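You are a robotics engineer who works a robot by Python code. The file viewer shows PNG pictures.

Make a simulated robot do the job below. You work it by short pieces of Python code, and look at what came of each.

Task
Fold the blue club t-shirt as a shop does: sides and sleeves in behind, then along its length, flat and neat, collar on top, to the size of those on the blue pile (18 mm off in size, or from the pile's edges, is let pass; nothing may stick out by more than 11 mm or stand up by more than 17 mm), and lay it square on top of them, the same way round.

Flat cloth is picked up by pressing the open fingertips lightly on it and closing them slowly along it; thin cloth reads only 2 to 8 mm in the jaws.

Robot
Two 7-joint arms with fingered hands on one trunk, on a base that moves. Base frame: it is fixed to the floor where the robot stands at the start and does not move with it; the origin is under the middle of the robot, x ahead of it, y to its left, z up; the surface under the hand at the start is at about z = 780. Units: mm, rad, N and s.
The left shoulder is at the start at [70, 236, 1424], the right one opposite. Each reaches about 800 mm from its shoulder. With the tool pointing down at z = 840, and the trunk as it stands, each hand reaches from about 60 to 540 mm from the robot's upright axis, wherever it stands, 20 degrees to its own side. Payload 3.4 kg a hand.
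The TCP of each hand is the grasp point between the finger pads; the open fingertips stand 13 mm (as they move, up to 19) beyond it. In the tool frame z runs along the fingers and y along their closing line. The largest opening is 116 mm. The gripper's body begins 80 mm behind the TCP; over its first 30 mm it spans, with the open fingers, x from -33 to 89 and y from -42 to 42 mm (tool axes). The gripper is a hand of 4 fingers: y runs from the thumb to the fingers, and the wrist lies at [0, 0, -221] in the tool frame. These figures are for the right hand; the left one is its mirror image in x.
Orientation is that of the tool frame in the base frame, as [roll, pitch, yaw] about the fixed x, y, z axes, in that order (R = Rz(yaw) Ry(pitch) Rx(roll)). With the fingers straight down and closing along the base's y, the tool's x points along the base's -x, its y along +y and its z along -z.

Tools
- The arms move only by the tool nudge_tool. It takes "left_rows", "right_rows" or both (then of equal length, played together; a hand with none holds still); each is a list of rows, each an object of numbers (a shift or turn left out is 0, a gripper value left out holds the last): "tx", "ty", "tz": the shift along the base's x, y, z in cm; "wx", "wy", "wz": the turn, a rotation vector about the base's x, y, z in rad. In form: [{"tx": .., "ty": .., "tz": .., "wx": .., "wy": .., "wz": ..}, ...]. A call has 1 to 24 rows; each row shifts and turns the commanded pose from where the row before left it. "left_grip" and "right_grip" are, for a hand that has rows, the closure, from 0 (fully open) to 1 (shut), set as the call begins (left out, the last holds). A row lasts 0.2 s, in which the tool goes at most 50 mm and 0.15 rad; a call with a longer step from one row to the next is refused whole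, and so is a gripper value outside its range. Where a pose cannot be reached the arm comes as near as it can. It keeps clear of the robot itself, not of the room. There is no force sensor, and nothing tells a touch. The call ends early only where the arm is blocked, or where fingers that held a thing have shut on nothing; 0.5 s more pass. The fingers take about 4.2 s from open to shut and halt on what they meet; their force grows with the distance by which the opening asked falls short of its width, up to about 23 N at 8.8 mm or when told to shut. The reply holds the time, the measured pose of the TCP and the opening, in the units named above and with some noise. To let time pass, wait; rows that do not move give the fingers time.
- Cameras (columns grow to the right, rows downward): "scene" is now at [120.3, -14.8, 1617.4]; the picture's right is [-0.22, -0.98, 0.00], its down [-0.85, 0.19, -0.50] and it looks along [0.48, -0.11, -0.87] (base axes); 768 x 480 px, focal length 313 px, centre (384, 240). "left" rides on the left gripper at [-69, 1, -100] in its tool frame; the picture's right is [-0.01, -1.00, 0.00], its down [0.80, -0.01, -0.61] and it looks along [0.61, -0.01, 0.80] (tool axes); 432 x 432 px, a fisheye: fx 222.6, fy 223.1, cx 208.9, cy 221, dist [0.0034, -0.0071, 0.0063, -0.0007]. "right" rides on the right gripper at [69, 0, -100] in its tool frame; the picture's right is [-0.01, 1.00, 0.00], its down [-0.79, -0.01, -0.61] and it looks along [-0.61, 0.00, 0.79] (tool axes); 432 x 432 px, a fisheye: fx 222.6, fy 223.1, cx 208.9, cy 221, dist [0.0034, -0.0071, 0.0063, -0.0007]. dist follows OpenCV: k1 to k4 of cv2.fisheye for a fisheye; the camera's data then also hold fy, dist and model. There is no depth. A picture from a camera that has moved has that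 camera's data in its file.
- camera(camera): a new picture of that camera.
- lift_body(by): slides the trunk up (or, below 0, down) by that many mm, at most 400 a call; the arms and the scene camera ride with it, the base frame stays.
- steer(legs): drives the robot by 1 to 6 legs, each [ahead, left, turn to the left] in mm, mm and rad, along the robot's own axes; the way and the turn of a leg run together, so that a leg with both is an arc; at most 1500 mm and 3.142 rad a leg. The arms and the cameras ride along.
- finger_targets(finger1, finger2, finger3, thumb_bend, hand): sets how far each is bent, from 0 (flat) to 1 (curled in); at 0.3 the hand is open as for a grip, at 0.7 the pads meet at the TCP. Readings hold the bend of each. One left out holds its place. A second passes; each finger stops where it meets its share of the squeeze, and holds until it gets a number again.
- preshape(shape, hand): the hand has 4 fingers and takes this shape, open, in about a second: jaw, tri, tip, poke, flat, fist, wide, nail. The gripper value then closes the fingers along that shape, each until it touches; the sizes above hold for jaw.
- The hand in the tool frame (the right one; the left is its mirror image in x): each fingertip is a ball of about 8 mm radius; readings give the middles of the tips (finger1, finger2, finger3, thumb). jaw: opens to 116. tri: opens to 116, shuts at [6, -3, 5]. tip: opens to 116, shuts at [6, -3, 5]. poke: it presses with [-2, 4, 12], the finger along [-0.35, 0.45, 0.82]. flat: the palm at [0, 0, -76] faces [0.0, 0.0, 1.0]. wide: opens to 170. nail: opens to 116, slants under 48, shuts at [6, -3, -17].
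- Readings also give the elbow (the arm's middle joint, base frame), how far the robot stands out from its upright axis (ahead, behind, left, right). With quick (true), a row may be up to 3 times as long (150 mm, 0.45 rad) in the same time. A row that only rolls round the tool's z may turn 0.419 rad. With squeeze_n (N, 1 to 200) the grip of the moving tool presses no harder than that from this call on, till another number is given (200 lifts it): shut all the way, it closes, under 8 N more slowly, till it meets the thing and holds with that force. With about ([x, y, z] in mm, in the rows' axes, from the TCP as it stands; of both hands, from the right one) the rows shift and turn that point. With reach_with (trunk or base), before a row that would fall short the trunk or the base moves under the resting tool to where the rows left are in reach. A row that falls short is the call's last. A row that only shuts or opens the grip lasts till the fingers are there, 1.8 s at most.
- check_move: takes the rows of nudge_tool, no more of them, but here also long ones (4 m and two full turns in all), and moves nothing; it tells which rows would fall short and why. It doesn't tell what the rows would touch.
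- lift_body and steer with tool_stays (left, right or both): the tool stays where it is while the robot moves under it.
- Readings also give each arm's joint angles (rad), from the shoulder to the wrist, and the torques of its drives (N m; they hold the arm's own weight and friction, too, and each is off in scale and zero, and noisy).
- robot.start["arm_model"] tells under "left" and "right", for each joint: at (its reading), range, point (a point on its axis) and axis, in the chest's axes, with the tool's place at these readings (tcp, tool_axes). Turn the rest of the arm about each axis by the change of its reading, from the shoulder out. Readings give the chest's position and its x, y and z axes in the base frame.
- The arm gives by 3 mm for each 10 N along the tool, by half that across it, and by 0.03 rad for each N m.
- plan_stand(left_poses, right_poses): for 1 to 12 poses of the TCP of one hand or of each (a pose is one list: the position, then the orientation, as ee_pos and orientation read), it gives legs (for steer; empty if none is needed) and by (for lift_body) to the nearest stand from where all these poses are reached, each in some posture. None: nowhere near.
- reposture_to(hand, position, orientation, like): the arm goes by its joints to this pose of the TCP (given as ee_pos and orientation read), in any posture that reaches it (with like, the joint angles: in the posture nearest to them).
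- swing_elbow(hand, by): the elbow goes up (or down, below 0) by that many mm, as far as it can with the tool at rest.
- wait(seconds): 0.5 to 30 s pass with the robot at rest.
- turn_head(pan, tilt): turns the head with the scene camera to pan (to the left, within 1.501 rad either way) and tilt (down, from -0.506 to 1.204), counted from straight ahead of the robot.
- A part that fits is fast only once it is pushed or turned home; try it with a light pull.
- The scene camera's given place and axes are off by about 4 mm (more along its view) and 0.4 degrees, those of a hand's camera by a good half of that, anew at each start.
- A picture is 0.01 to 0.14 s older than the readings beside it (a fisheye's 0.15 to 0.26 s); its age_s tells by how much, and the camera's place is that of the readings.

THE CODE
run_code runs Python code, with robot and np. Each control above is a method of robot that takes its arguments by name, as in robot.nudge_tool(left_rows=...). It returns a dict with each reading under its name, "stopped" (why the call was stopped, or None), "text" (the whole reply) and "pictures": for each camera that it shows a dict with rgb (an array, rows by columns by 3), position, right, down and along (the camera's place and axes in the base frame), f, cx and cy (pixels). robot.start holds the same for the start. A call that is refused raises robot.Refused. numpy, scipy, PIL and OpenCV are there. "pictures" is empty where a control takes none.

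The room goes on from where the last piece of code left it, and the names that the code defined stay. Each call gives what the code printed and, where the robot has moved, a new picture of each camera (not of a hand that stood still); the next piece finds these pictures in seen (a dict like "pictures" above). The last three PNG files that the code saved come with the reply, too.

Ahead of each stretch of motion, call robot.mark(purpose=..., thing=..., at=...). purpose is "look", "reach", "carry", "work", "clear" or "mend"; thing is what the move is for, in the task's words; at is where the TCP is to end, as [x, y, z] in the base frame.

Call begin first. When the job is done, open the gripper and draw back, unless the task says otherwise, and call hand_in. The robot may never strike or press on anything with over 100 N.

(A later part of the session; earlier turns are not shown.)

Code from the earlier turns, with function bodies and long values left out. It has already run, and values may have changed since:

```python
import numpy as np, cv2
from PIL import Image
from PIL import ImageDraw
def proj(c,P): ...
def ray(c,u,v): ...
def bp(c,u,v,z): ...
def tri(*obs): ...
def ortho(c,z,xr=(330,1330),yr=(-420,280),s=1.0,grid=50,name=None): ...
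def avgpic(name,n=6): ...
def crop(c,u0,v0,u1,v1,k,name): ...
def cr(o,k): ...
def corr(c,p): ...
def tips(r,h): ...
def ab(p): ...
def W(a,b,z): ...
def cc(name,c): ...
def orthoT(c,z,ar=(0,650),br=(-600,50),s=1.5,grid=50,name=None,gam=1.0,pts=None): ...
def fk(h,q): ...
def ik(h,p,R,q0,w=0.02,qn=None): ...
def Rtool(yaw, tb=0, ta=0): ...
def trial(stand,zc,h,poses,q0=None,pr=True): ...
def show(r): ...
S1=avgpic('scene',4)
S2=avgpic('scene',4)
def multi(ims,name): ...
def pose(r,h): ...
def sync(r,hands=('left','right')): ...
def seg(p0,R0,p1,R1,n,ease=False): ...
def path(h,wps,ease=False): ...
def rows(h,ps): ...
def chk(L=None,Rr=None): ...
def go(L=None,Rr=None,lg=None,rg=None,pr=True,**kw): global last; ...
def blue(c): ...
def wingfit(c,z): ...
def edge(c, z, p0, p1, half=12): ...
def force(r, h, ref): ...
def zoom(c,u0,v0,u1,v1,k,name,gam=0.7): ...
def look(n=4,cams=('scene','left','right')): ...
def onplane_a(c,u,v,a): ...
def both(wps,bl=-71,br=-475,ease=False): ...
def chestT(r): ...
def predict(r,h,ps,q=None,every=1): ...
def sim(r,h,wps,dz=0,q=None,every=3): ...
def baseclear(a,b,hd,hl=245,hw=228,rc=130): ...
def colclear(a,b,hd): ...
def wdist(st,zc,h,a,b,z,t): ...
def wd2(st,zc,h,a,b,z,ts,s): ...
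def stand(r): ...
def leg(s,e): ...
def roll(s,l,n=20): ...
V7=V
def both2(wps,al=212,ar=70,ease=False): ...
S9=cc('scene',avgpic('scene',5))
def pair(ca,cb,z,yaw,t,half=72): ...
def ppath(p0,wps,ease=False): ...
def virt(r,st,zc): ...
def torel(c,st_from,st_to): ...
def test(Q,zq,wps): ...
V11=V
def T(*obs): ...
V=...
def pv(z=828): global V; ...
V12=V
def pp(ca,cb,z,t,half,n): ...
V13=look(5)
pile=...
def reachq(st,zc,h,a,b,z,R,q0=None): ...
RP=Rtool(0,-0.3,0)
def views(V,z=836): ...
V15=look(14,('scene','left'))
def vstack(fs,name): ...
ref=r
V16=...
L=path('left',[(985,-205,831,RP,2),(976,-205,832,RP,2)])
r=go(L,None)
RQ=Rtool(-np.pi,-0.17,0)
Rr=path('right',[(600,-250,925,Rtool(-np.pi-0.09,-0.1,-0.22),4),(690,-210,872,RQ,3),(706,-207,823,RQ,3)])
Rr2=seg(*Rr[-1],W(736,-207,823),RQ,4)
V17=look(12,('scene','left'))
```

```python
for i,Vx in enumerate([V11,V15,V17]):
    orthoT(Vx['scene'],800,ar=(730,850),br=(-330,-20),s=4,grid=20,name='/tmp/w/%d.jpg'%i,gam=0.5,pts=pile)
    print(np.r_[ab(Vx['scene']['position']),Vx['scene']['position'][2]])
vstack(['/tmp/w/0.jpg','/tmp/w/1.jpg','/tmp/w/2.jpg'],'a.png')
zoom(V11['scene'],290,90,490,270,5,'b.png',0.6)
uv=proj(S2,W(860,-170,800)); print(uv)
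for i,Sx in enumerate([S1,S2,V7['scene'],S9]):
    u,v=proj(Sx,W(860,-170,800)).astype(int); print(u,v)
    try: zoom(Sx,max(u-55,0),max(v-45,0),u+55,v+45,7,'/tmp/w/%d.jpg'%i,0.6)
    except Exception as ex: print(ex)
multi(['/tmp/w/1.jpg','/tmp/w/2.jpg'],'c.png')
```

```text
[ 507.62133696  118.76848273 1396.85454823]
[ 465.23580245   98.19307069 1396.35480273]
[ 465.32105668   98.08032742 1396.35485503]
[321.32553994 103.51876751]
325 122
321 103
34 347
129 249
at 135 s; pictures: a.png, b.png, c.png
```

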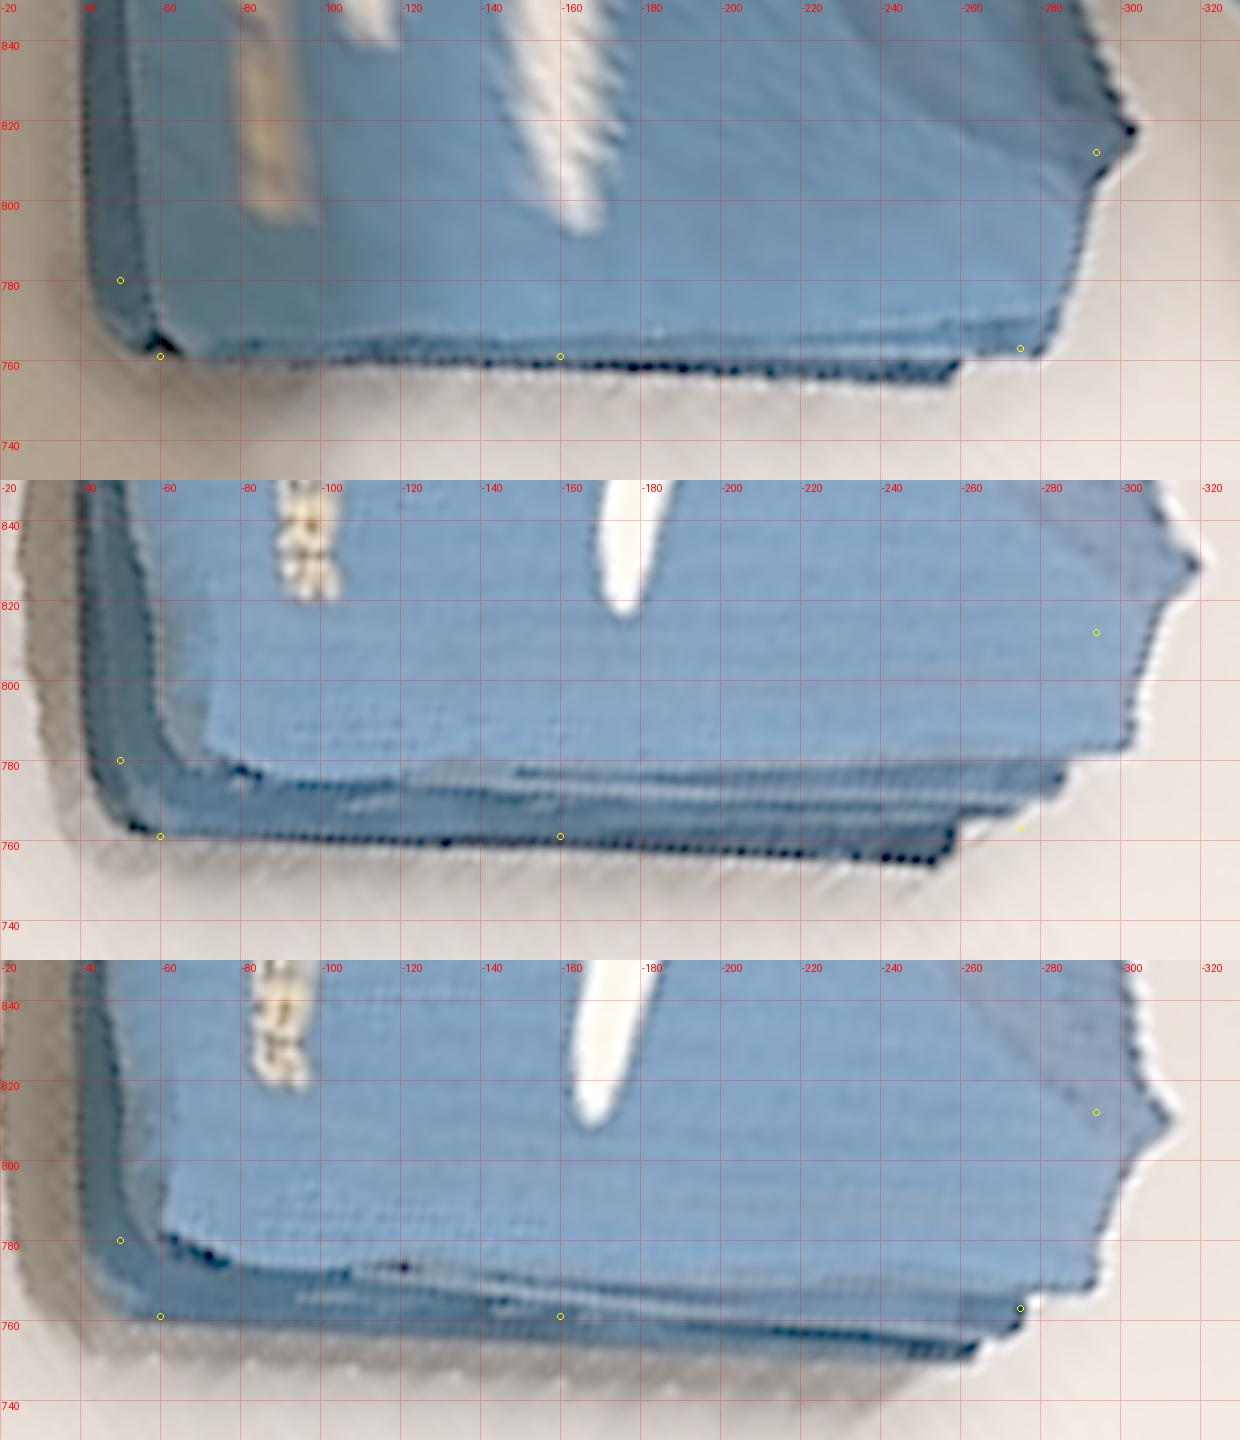

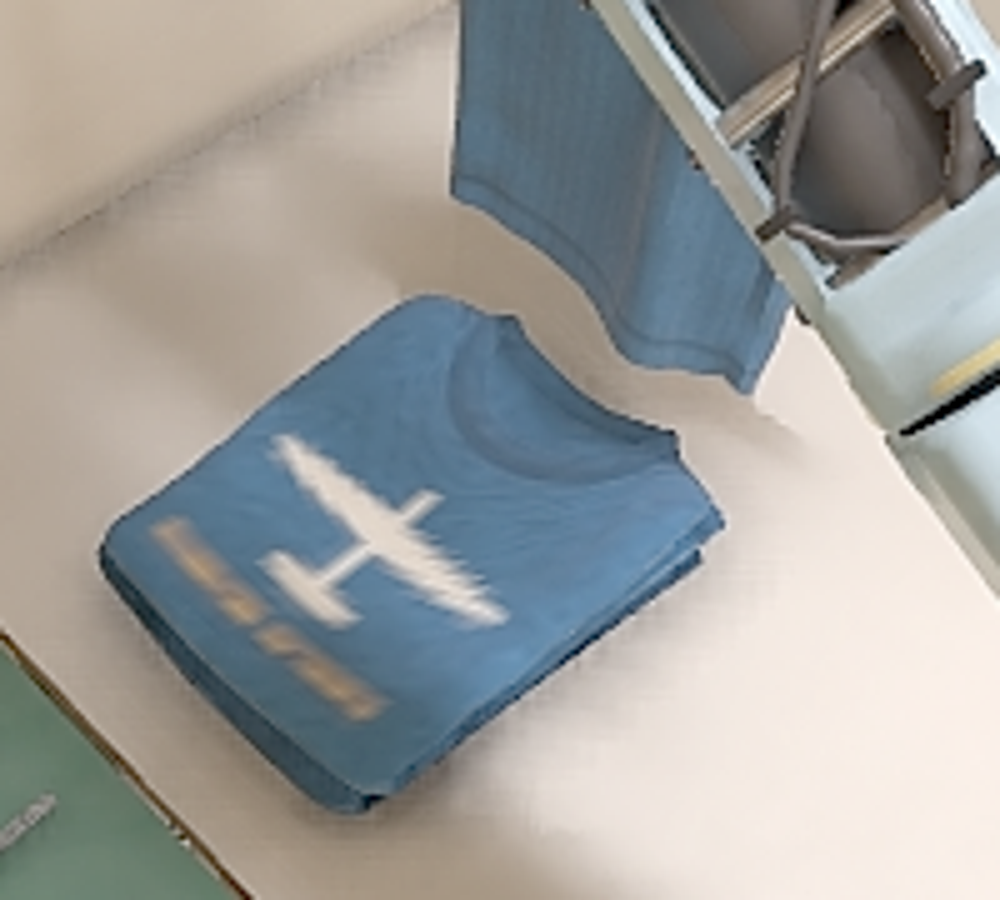

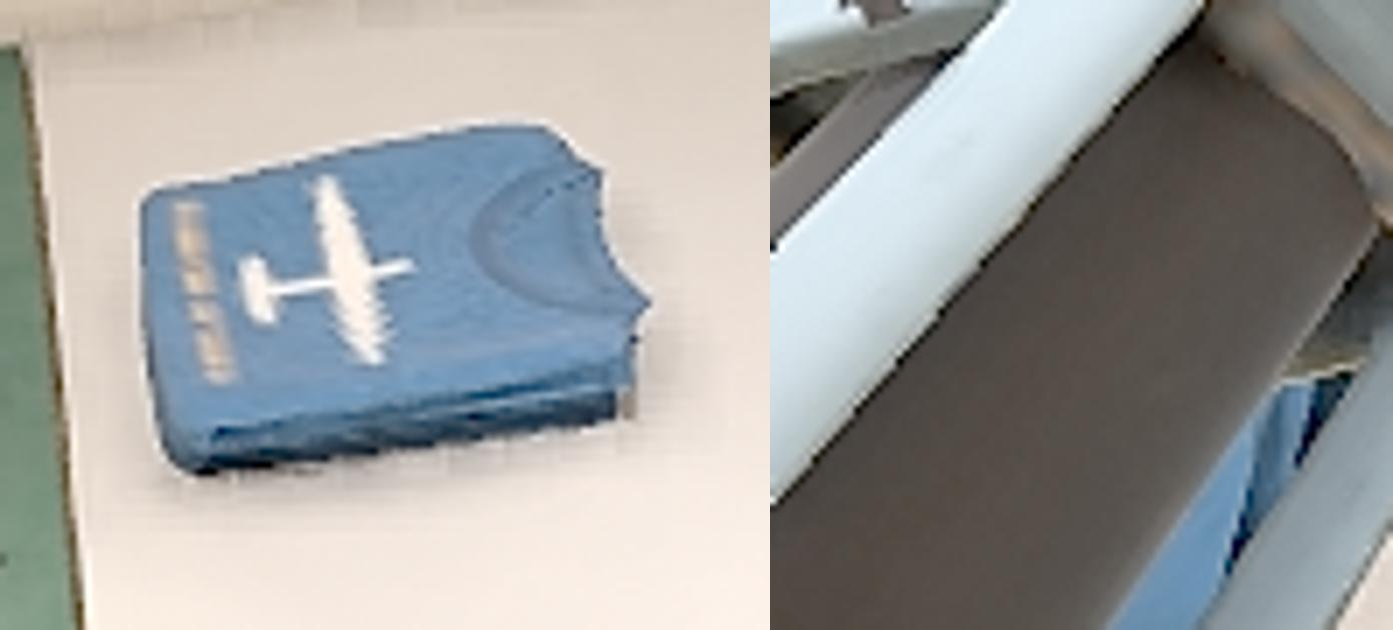

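```python
def zg(c,u0,v0,u1,v1,k,name,gam=0.6,step=5):
    zoom(c,u0,v0,u1,v1,k,name,gam); I=Image.open(name).convert('RGBA'); L=Image.new('RGBA',I.size,(0,0,0,0)); D=ImageDraw.Draw(L)
    for u in range(u0,u1,step): D.line([((u-u0)*k,0),((u-u0)*k,I.size[1])],fill=(255,0,0,50)); D.text(((u-u0)*k+2,2),str(u),fill=(255,0,0,255))
    for v in range(v0,v1,step): D.line([(0,(v-v0)*k),(I.size[0],(v-v0)*k)],fill=(255,0,0,50)); D.text((2,(v-v0)*k),str(v),fill=(255,0,0,255))
    Image.alpha_composite(I,L).convert('RGB').save(name)
for i,Vx in enumerate([V11,V12,V]): zg(Vx['scene'],405,165,445,225,14,'/tmp/w/%d.jpg'%i)
multi(['/tmp/w/%d.jpg'%i for i in range(3)],'a.png')
for i,Vx in enumerate([V11,V]): zg(Vx['scene'],335,205,405,260,12,'/tmp/w/%d.jpg'%i)
multi(['/tmp/w/%d.jpg'%i for i in range(2)],'b.png')
for i,Vx in enumerate([V11,V13]): orthoT(Vx['right'],800,ar=(730,870),br=(-330,-20),s=4,grid=20,name='/tmp/w/%d.jpg'%i,gam=0.6,pts=pile)
vstack(['/tmp/w/0.jpg','/tmp/w/1.jpg'],'c.png')
```

```text
at 135 s; pictures: a.png, b.png, c.png
```

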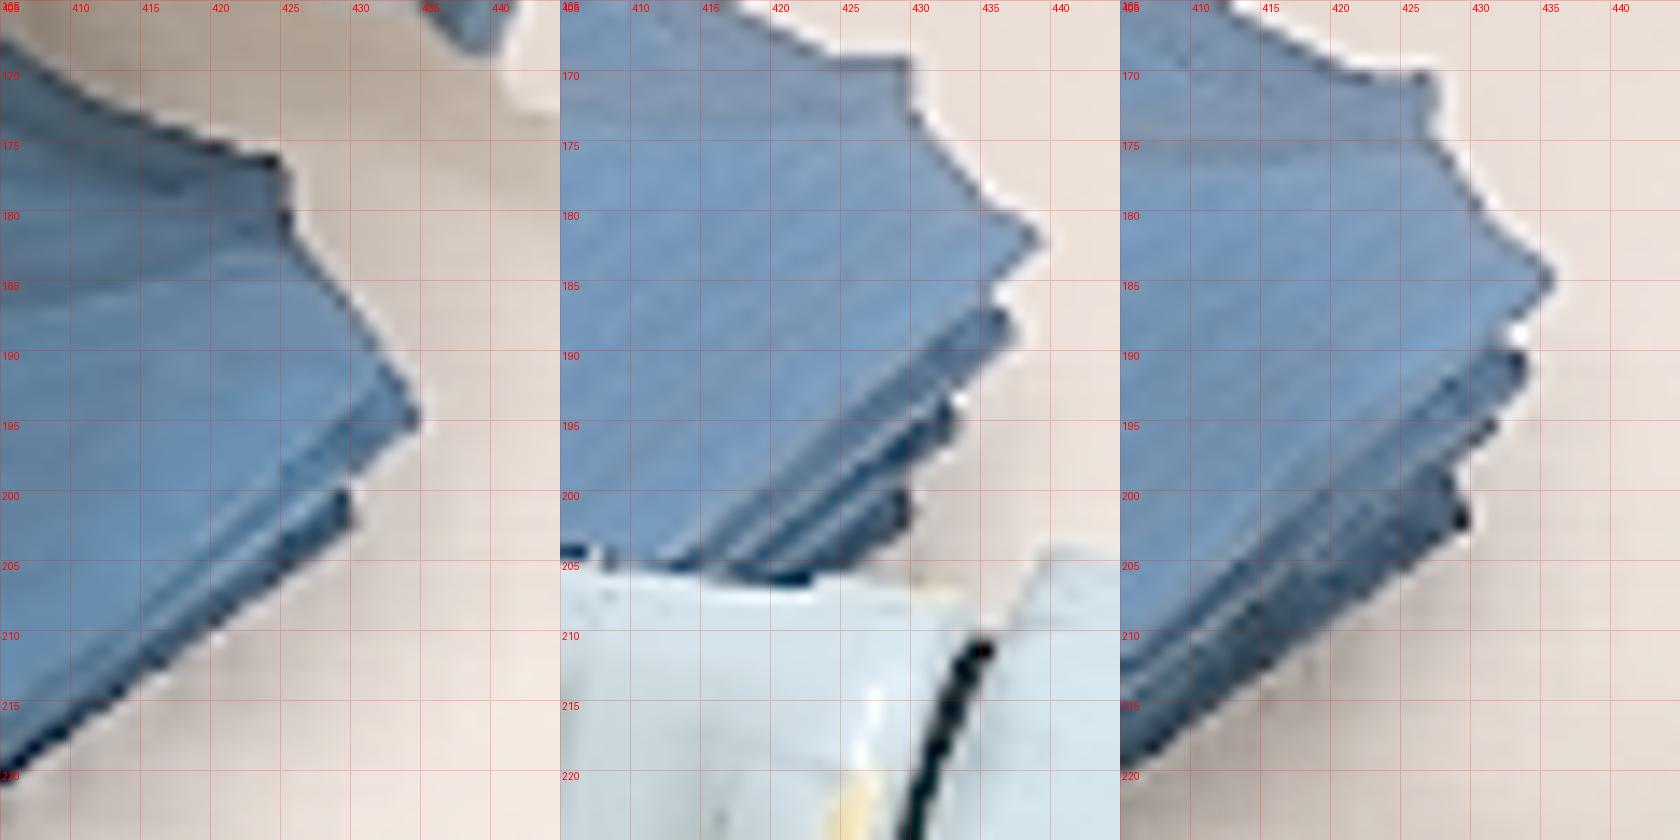

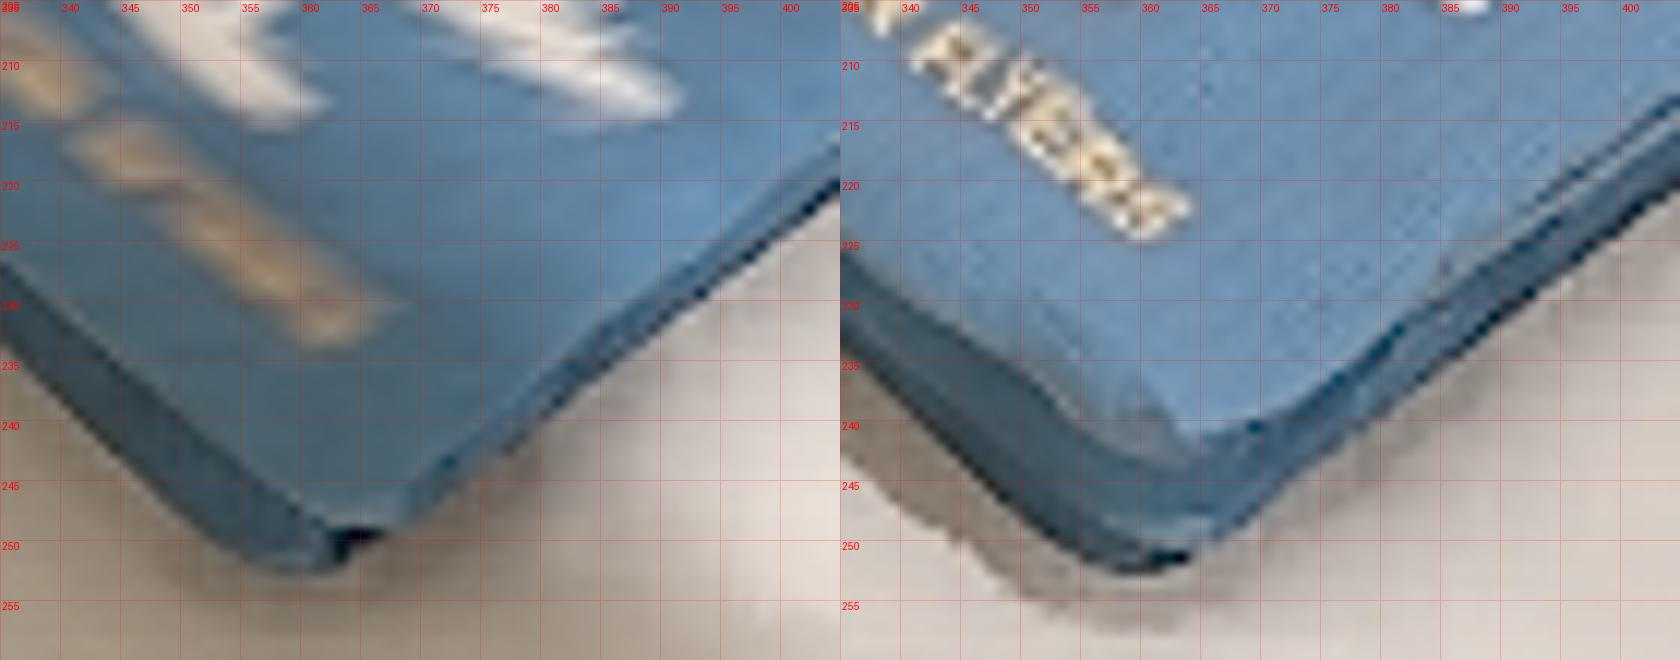

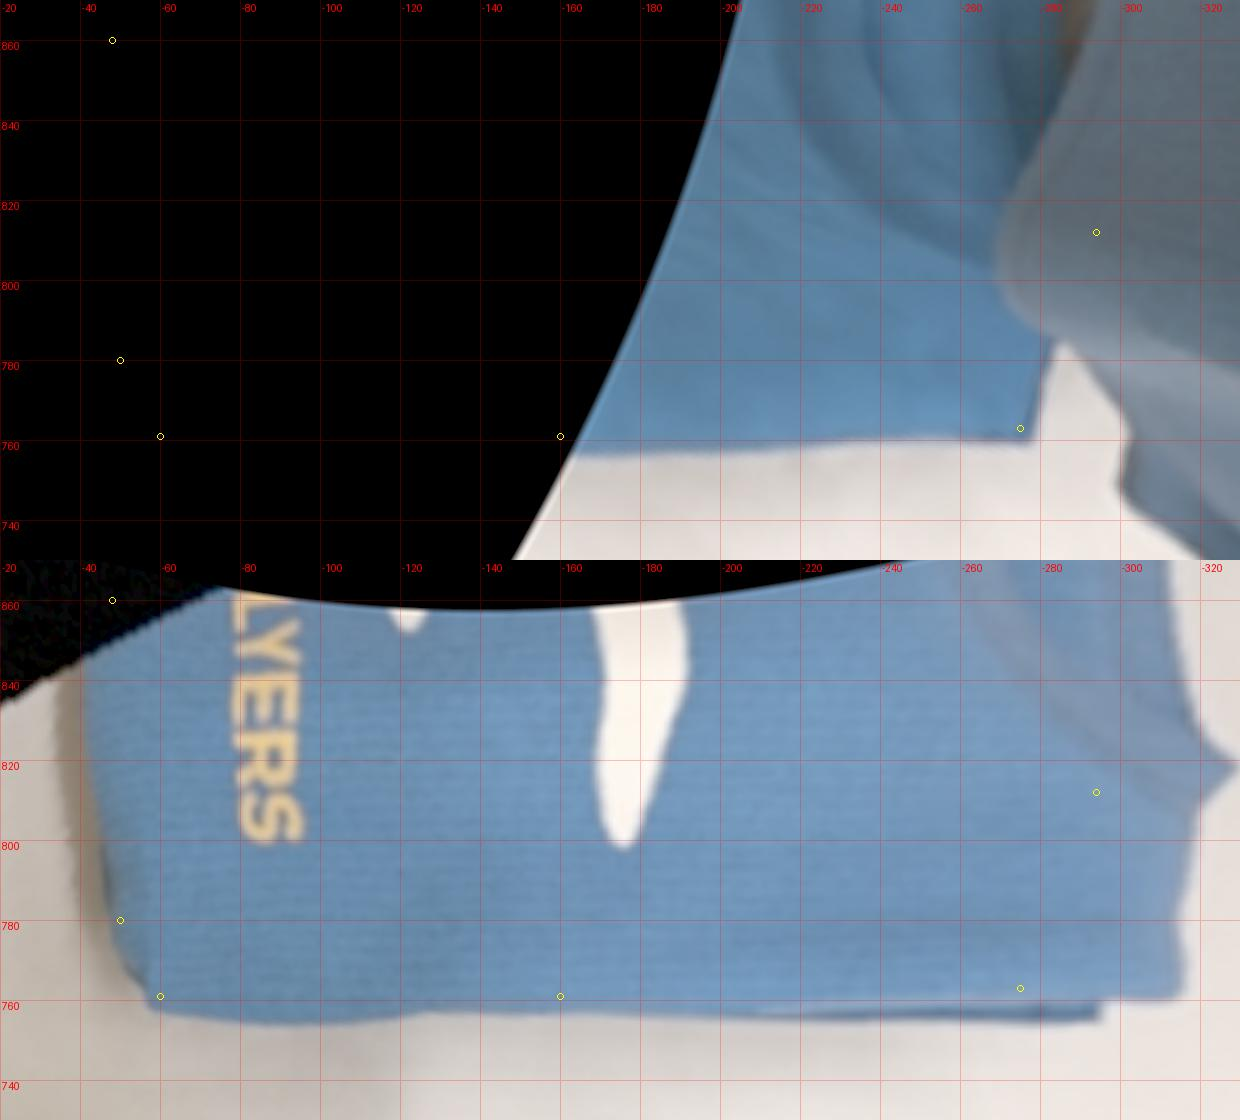

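```python
V17=look(20,('scene','left'))
def zl(c,name,u0=20,v0=205,u1=320,v1=275,k=5,gam=0.45,sc=1.6):
    im=np.clip(c['rgb'][v0:v1,u0:u1]/255.*sc,0,1)**gam
    im=cv2.resize(im.astype(np.float32),None,fx=k,fy=k,interpolation=cv2.INTER_CUBIC)
    bl=cv2.GaussianBlur(im,(0,0),k*1.2); im=np.clip(im+1.0*(im-bl),0,1)
    Image.fromarray((im*255).astype(np.uint8)).save(name)
for i,Vx in enumerate([V15,V16,V17]): zl(Vx['left'],'/tmp/w/%d.jpg'%i)
vstack(['/tmp/w/%d.jpg'%i for i in range(3)],'a.png')
for i,Vx in enumerate([V15,V16,V17]): zg(Vx['scene'],345,165,385,220,14,'/tmp/w/%d.jpg'%i)
multi(['/tmp/w/%d.jpg'%i for i in range(3)],'b.png')
for i,Vx in enumerate([V15,V17]): zg(Vx['scene'],275,215,345,265,12,'/tmp/w/%d.jpg'%i)
multi(['/tmp/w/%d.jpg'%i for i in range(2)],'c.png')
```

```text
at 135 s; pictures: a.png, b.png, c.png
```

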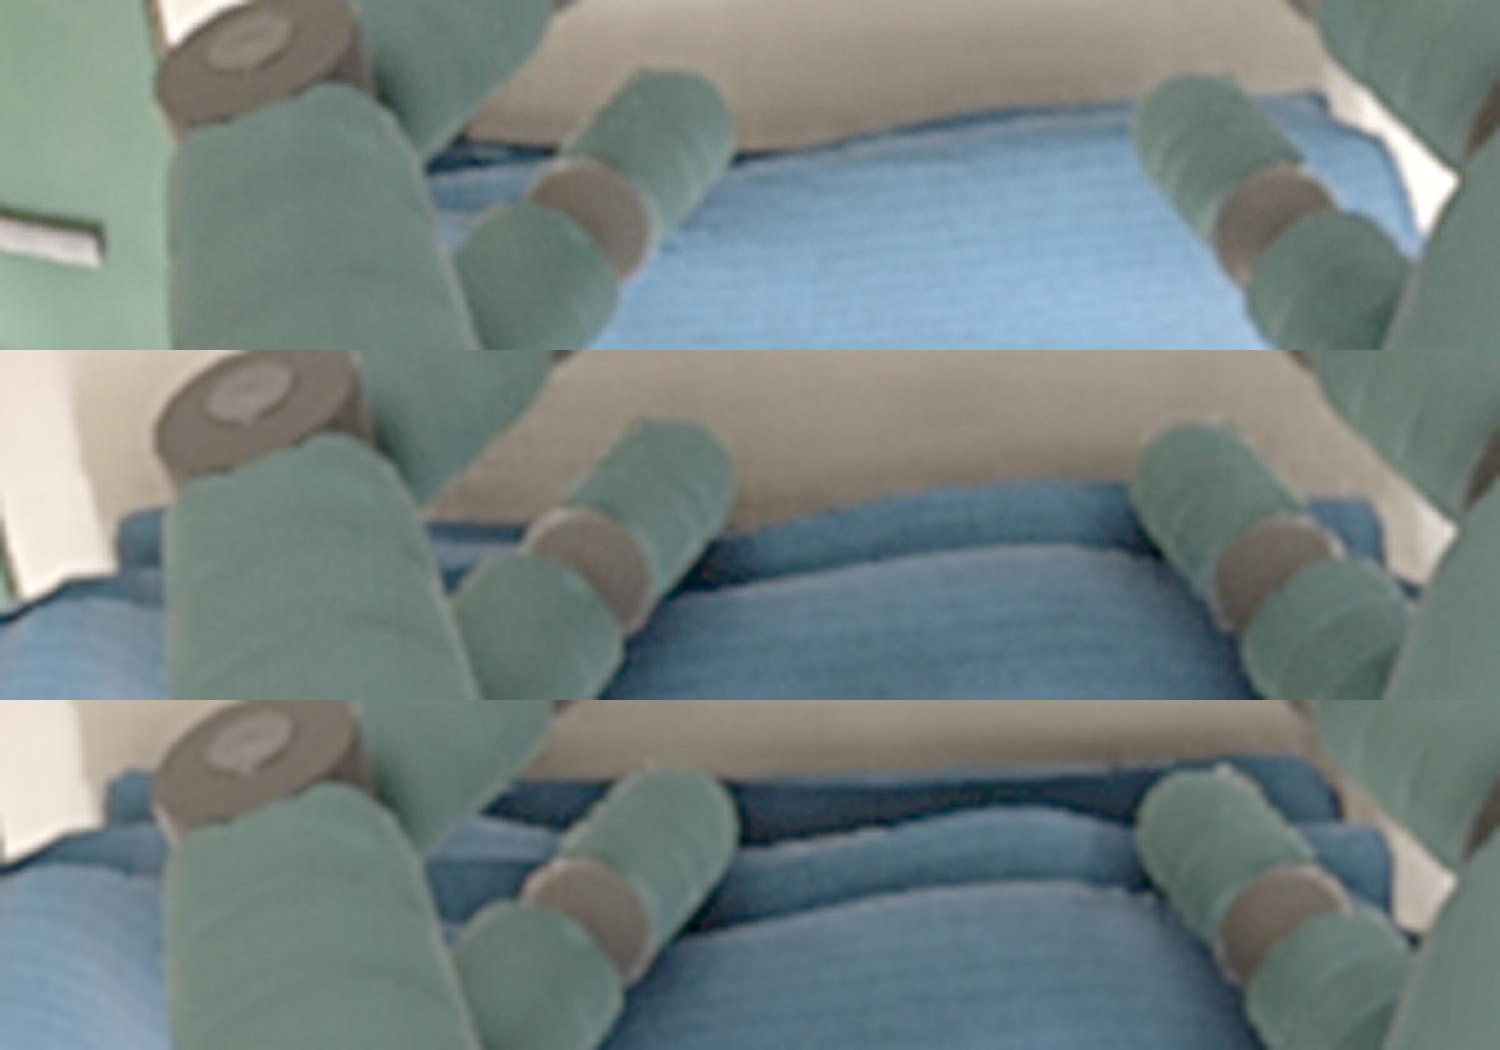

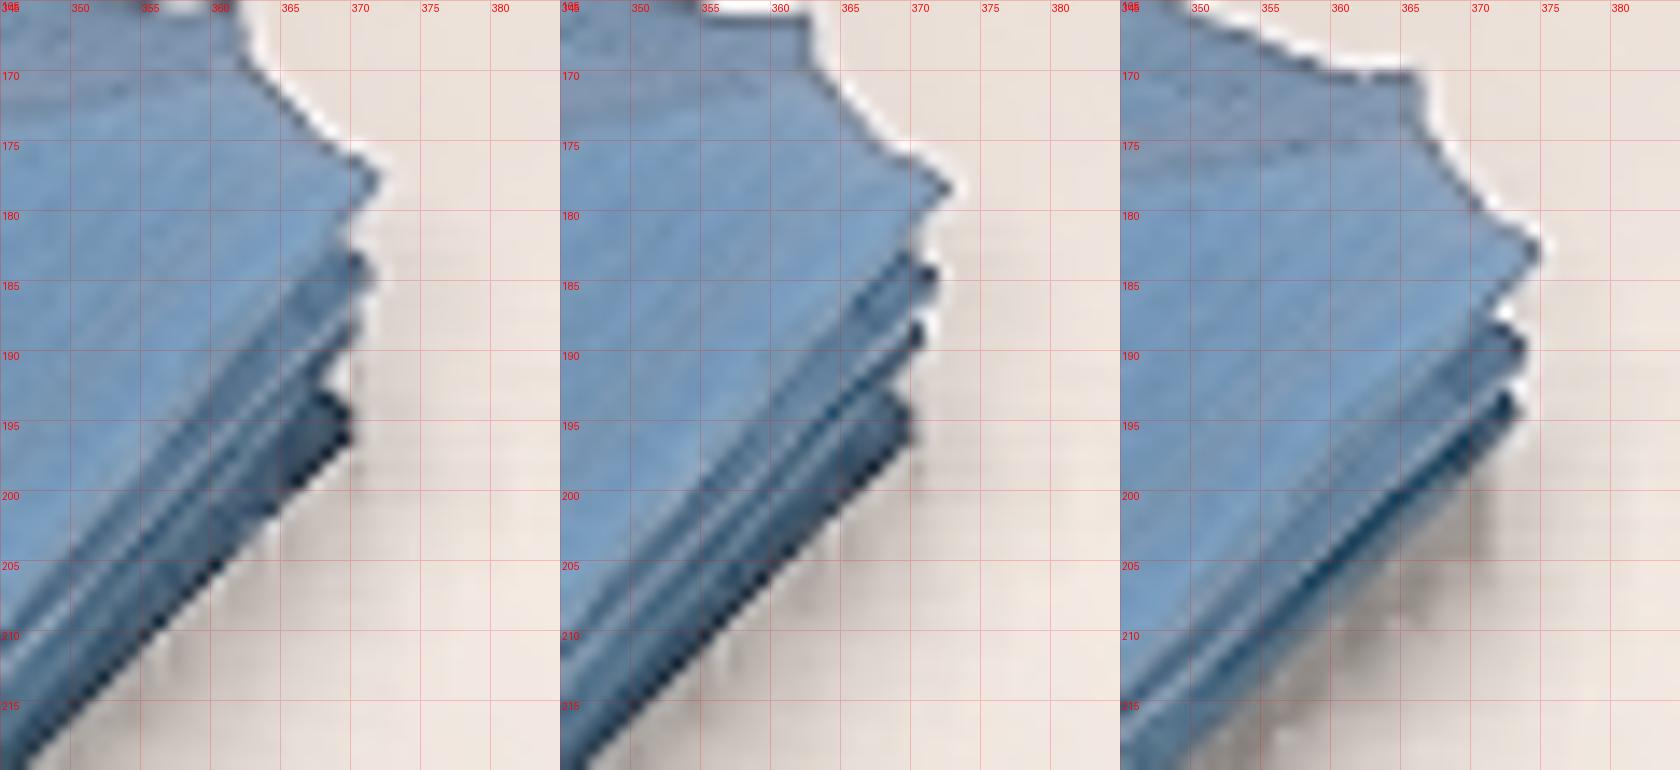

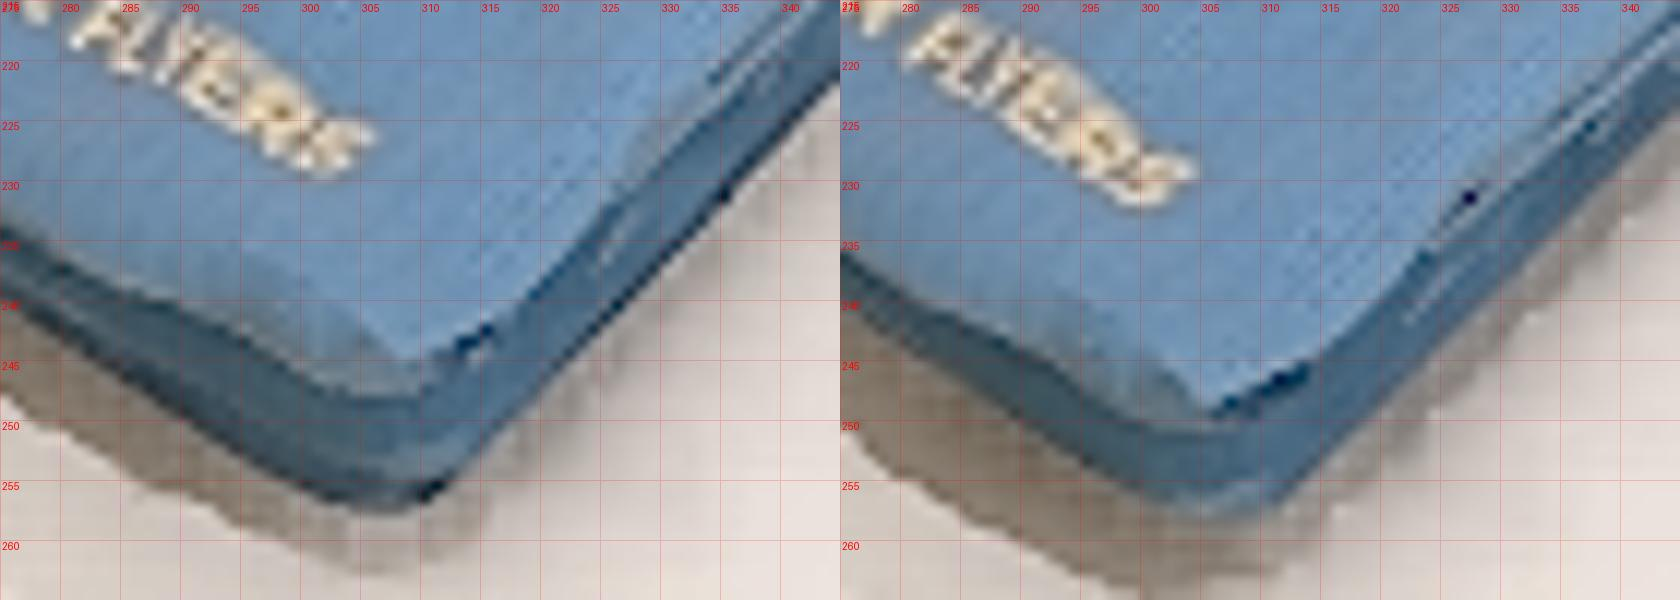

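```python
robot.mark(purpose='mend',thing='blue pile and t-shirt: square the near side again',at=[float(x) for x in W(733,-168,807)])
Rr=path('right',[(600,-230,925,Rtool(-np.pi-0.09,-0.1,-0.22),4),(690,-168,865,RQ,3),(710,-161,807.5,RQ,3)])
L=path('left',[(976,-205,836,RP,2),(976,-205,836,RP,8)])
predict(r,'right',Rr,every=5); t=chk(L,Rr)
if 'every row is in reach' in t:
    r=go(L,Rr,rg=0.23)
    V18=look(8); views(V18); zoom(V18['right'],60,100,360,350,4,'d.png',0.6)
```

```text
right [ 630. -209.] 905 err 0 [ 1.46  0.29 -1.7   1.64  1.28 -1.34  1.94] elbow [ 307. -233.] 1171
right [ 710. -161.] 808 err 0 [ 1.24 -0.04 -1.73  1.14  1.29 -1.14  1.74] elbow [ 381. -180.] 1111
every row is in reach
left fingertips at the last pose, as now bent (base frame): [[1413.0, 178.0, 836.0], [1377.0, 174.0, 826.0], [1386.0, 108.0, 825.0], [1422.0, 114.0, 836.0]]
right fingertips at the last pose, as now bent (base frame): [[1153.0, 115.0, 807.0], [1116.0, 111.0, 800.0], [1105.0, 187.0, 799.0], [1142.0, 192.0, 807.0]]
left ab [ 976.2 -205.4] z 835.3 rpy [3.14, 0.298, -3.004] open 49.0 elbow [846.  86.] 1124.0 q [1.239, 0.489, -1.466, 0.859, -2.068, 1.318, -0.04] tq [14.02, 0.68, 4.55, 0.8, -0.28, 0.0, 0.03]
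right ab [ 710.4 -161. ] z 807.0 rpy [-3.142, -0.168, 0.138] open 88.0 elbow [ 378. -181.] 1110.0 q [1.236, -0.031, -1.719, 1.161, 1.274, -1.15, 1.752] tq [13.13, -1.15, 6.22, 1.32, -0.13, 0.22, 0.08]
base [402.4 198.3] -1.072 chest [775.3, 464.5, 1203.9] out [690.0, 260.0, 400.0, 290.0] t 138.0 stopped None
  left meas-cmd [ 0.2 -0.4 -0.7] [0.002 0.002 0.   ] tips [[-19.1, 32.4, 5.4], [19.0, 33.8, 4.2], [19.5, -32.6, 4.2], [-19.0, -32.9, 4.4]]
  right meas-cmd [ 0.4  0.  -0.5] [-0.     0.002 -0.   ] tips [[19.7, 52.6, 4.6], [-19.1, 51.9, 5.2], [-18.7, -53.3, 5.2], [20.1, -53.1, 3.6]]
at 138 s; pictures: scene, right, left, b.png, a.png, d.png
```

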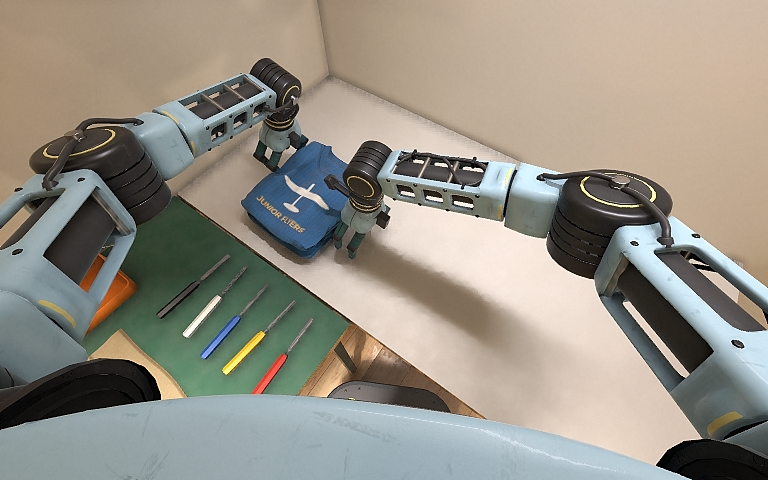

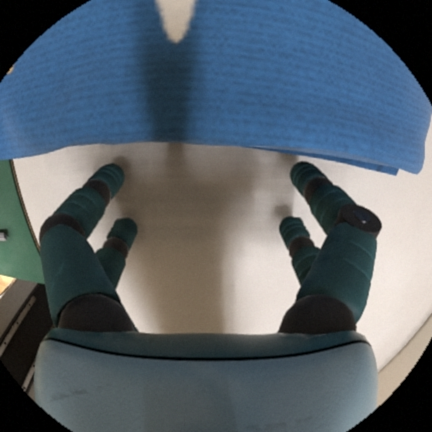

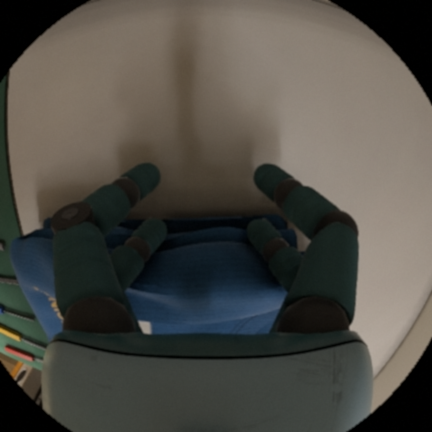

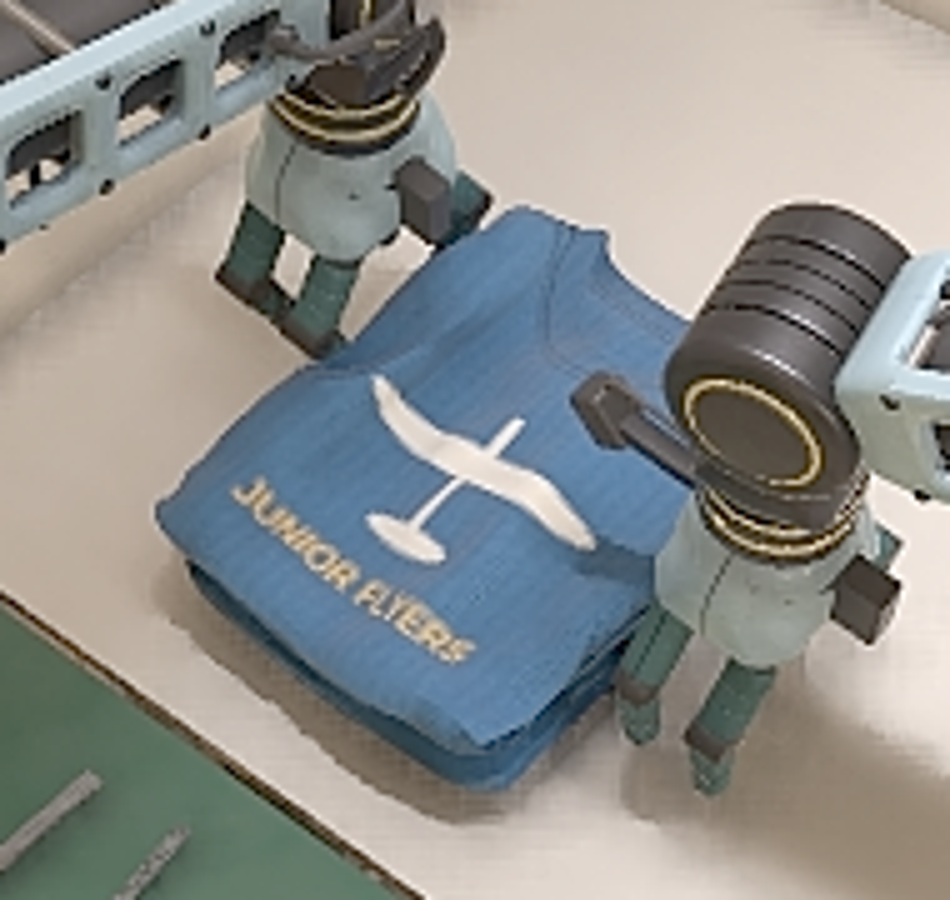

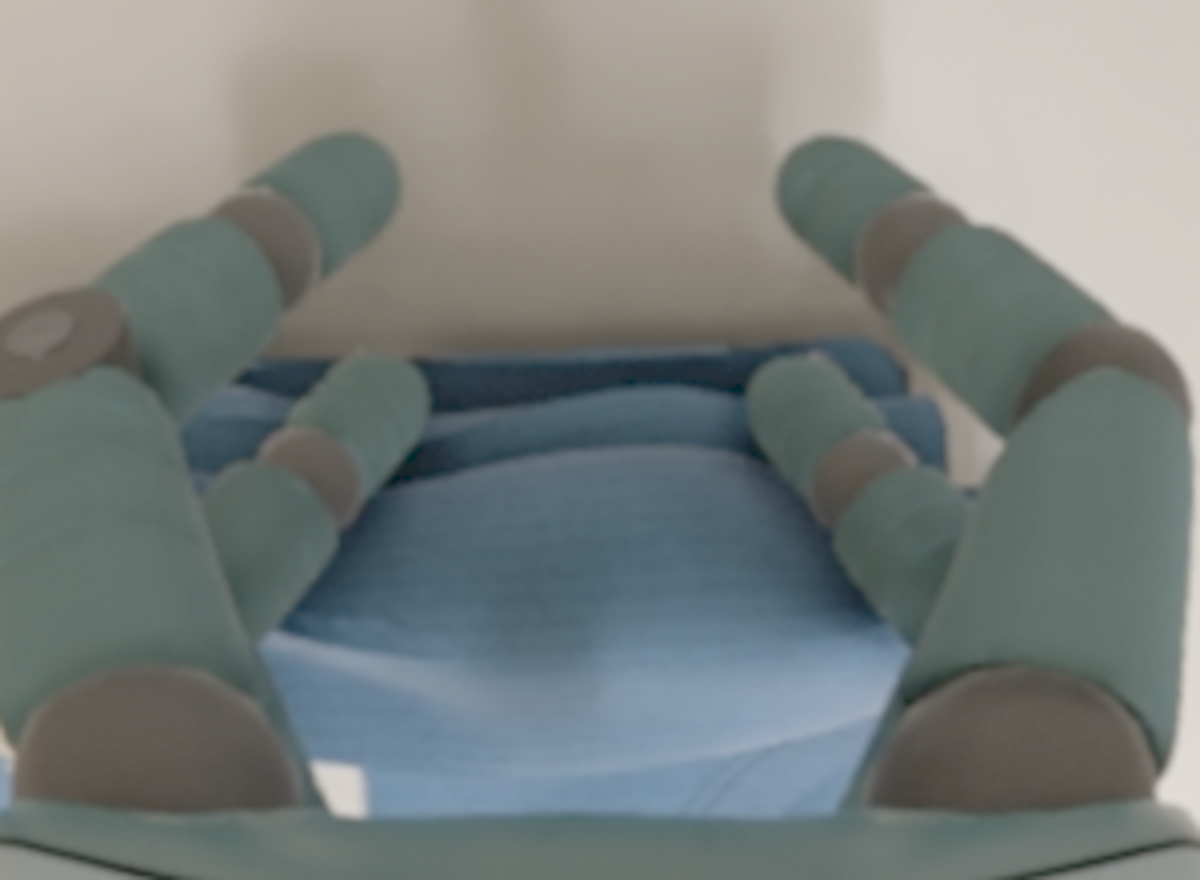

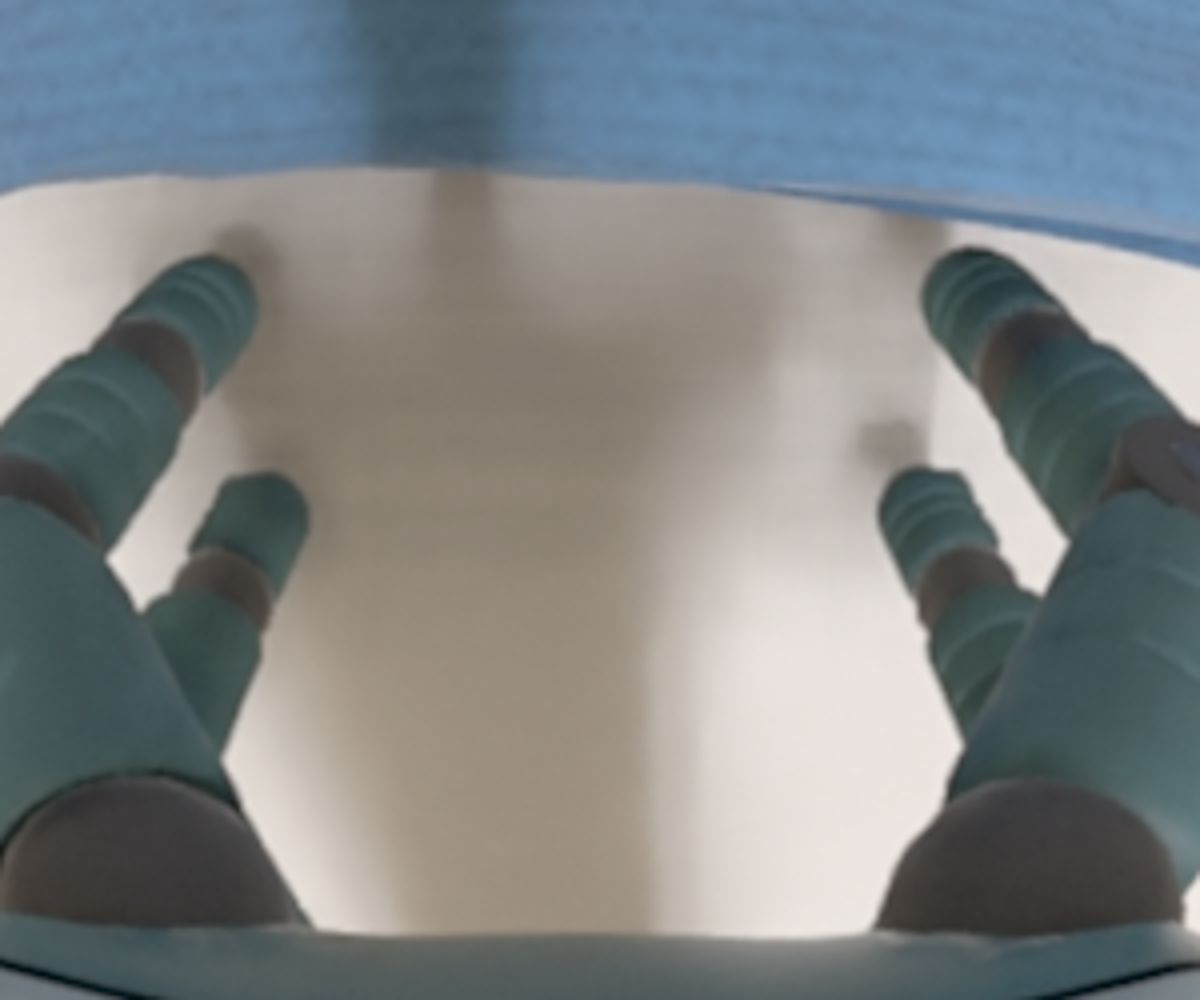

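```python
orthoT(V18['right'],830,ar=(720,800),br=(-330,-20),s=4,grid=10,name='/tmp/w/5.jpg',gam=0.6,pts=pile)
ref2=r
Rr=path('right',[(722,-161,807.5,RQ,2),(734,-168,807.5,RQ,4)])
t=chk(None,Rr)
if 'every row is in reach' in t:
    r=go(None,Rr)
    V19=look(8); views(V19)
    orthoT(V19['right'],830,ar=(720,800),br=(-330,-20),s=4,grid=10,name='/tmp/w/6.jpg',gam=0.6,pts=pile)
    vstack(['/tmp/w/5.jpg','/tmp/w/6.jpg'],'d.png')
```

```text
every row is in reach
right fingertips at the last pose, as now bent (base frame): [[1179.0, 99.0, 806.0], [1142.0, 94.0, 799.0], [1128.0, 198.0, 799.0], [1165.0, 203.0, 807.0]]
left ab [ 978.4 -204.7] z 836.9 rpy [-3.14, 0.302, -2.993] open 49.0 elbow [846.  85.] 1124.0 q [1.241, 0.487, -1.464, 0.85, -2.07, 1.316, -0.037] tq [11.27, -3.93, 4.12, 2.94, 1.46, 0.07, -0.23]
right ab [ 731.2 -167.7] z 807.2 rpy [-3.142, -0.164, 0.126] open 88.0 elbow [ 400. -163.] 1109.0 q [1.222, -0.131, -1.695, 0.979, 1.3, -1.155, 1.674] tq [15.54, -4.18, 7.69, 1.81, -0.87, 2.32, -0.15]
base [402.4 198.3] -1.072 chest [774.1, 465.2, 1204.0] out [700.0, 260.0, 400.0, 290.0] t 139.8 stopped None
  left meas-cmd [2.4 0.3 0.9] [-0.002 -0.002  0.01 ] tips [[-19.1, 32.4, 5.4], [19.0, 33.8, 4.2], [19.5, -32.6, 4.2], [-19.0, -32.9, 4.4]]
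  right meas-cmd [-2.8  0.3 -0.3] [-0.     0.006 -0.012] tips [[18.2, 50.9, 4.9], [-19.1, 51.9, 5.2], [-18.7, -53.3, 5.2], [17.2, -53.0, 4.1]]
at 141 s; pictures: scene, right, b.png, a.png, d.png
```

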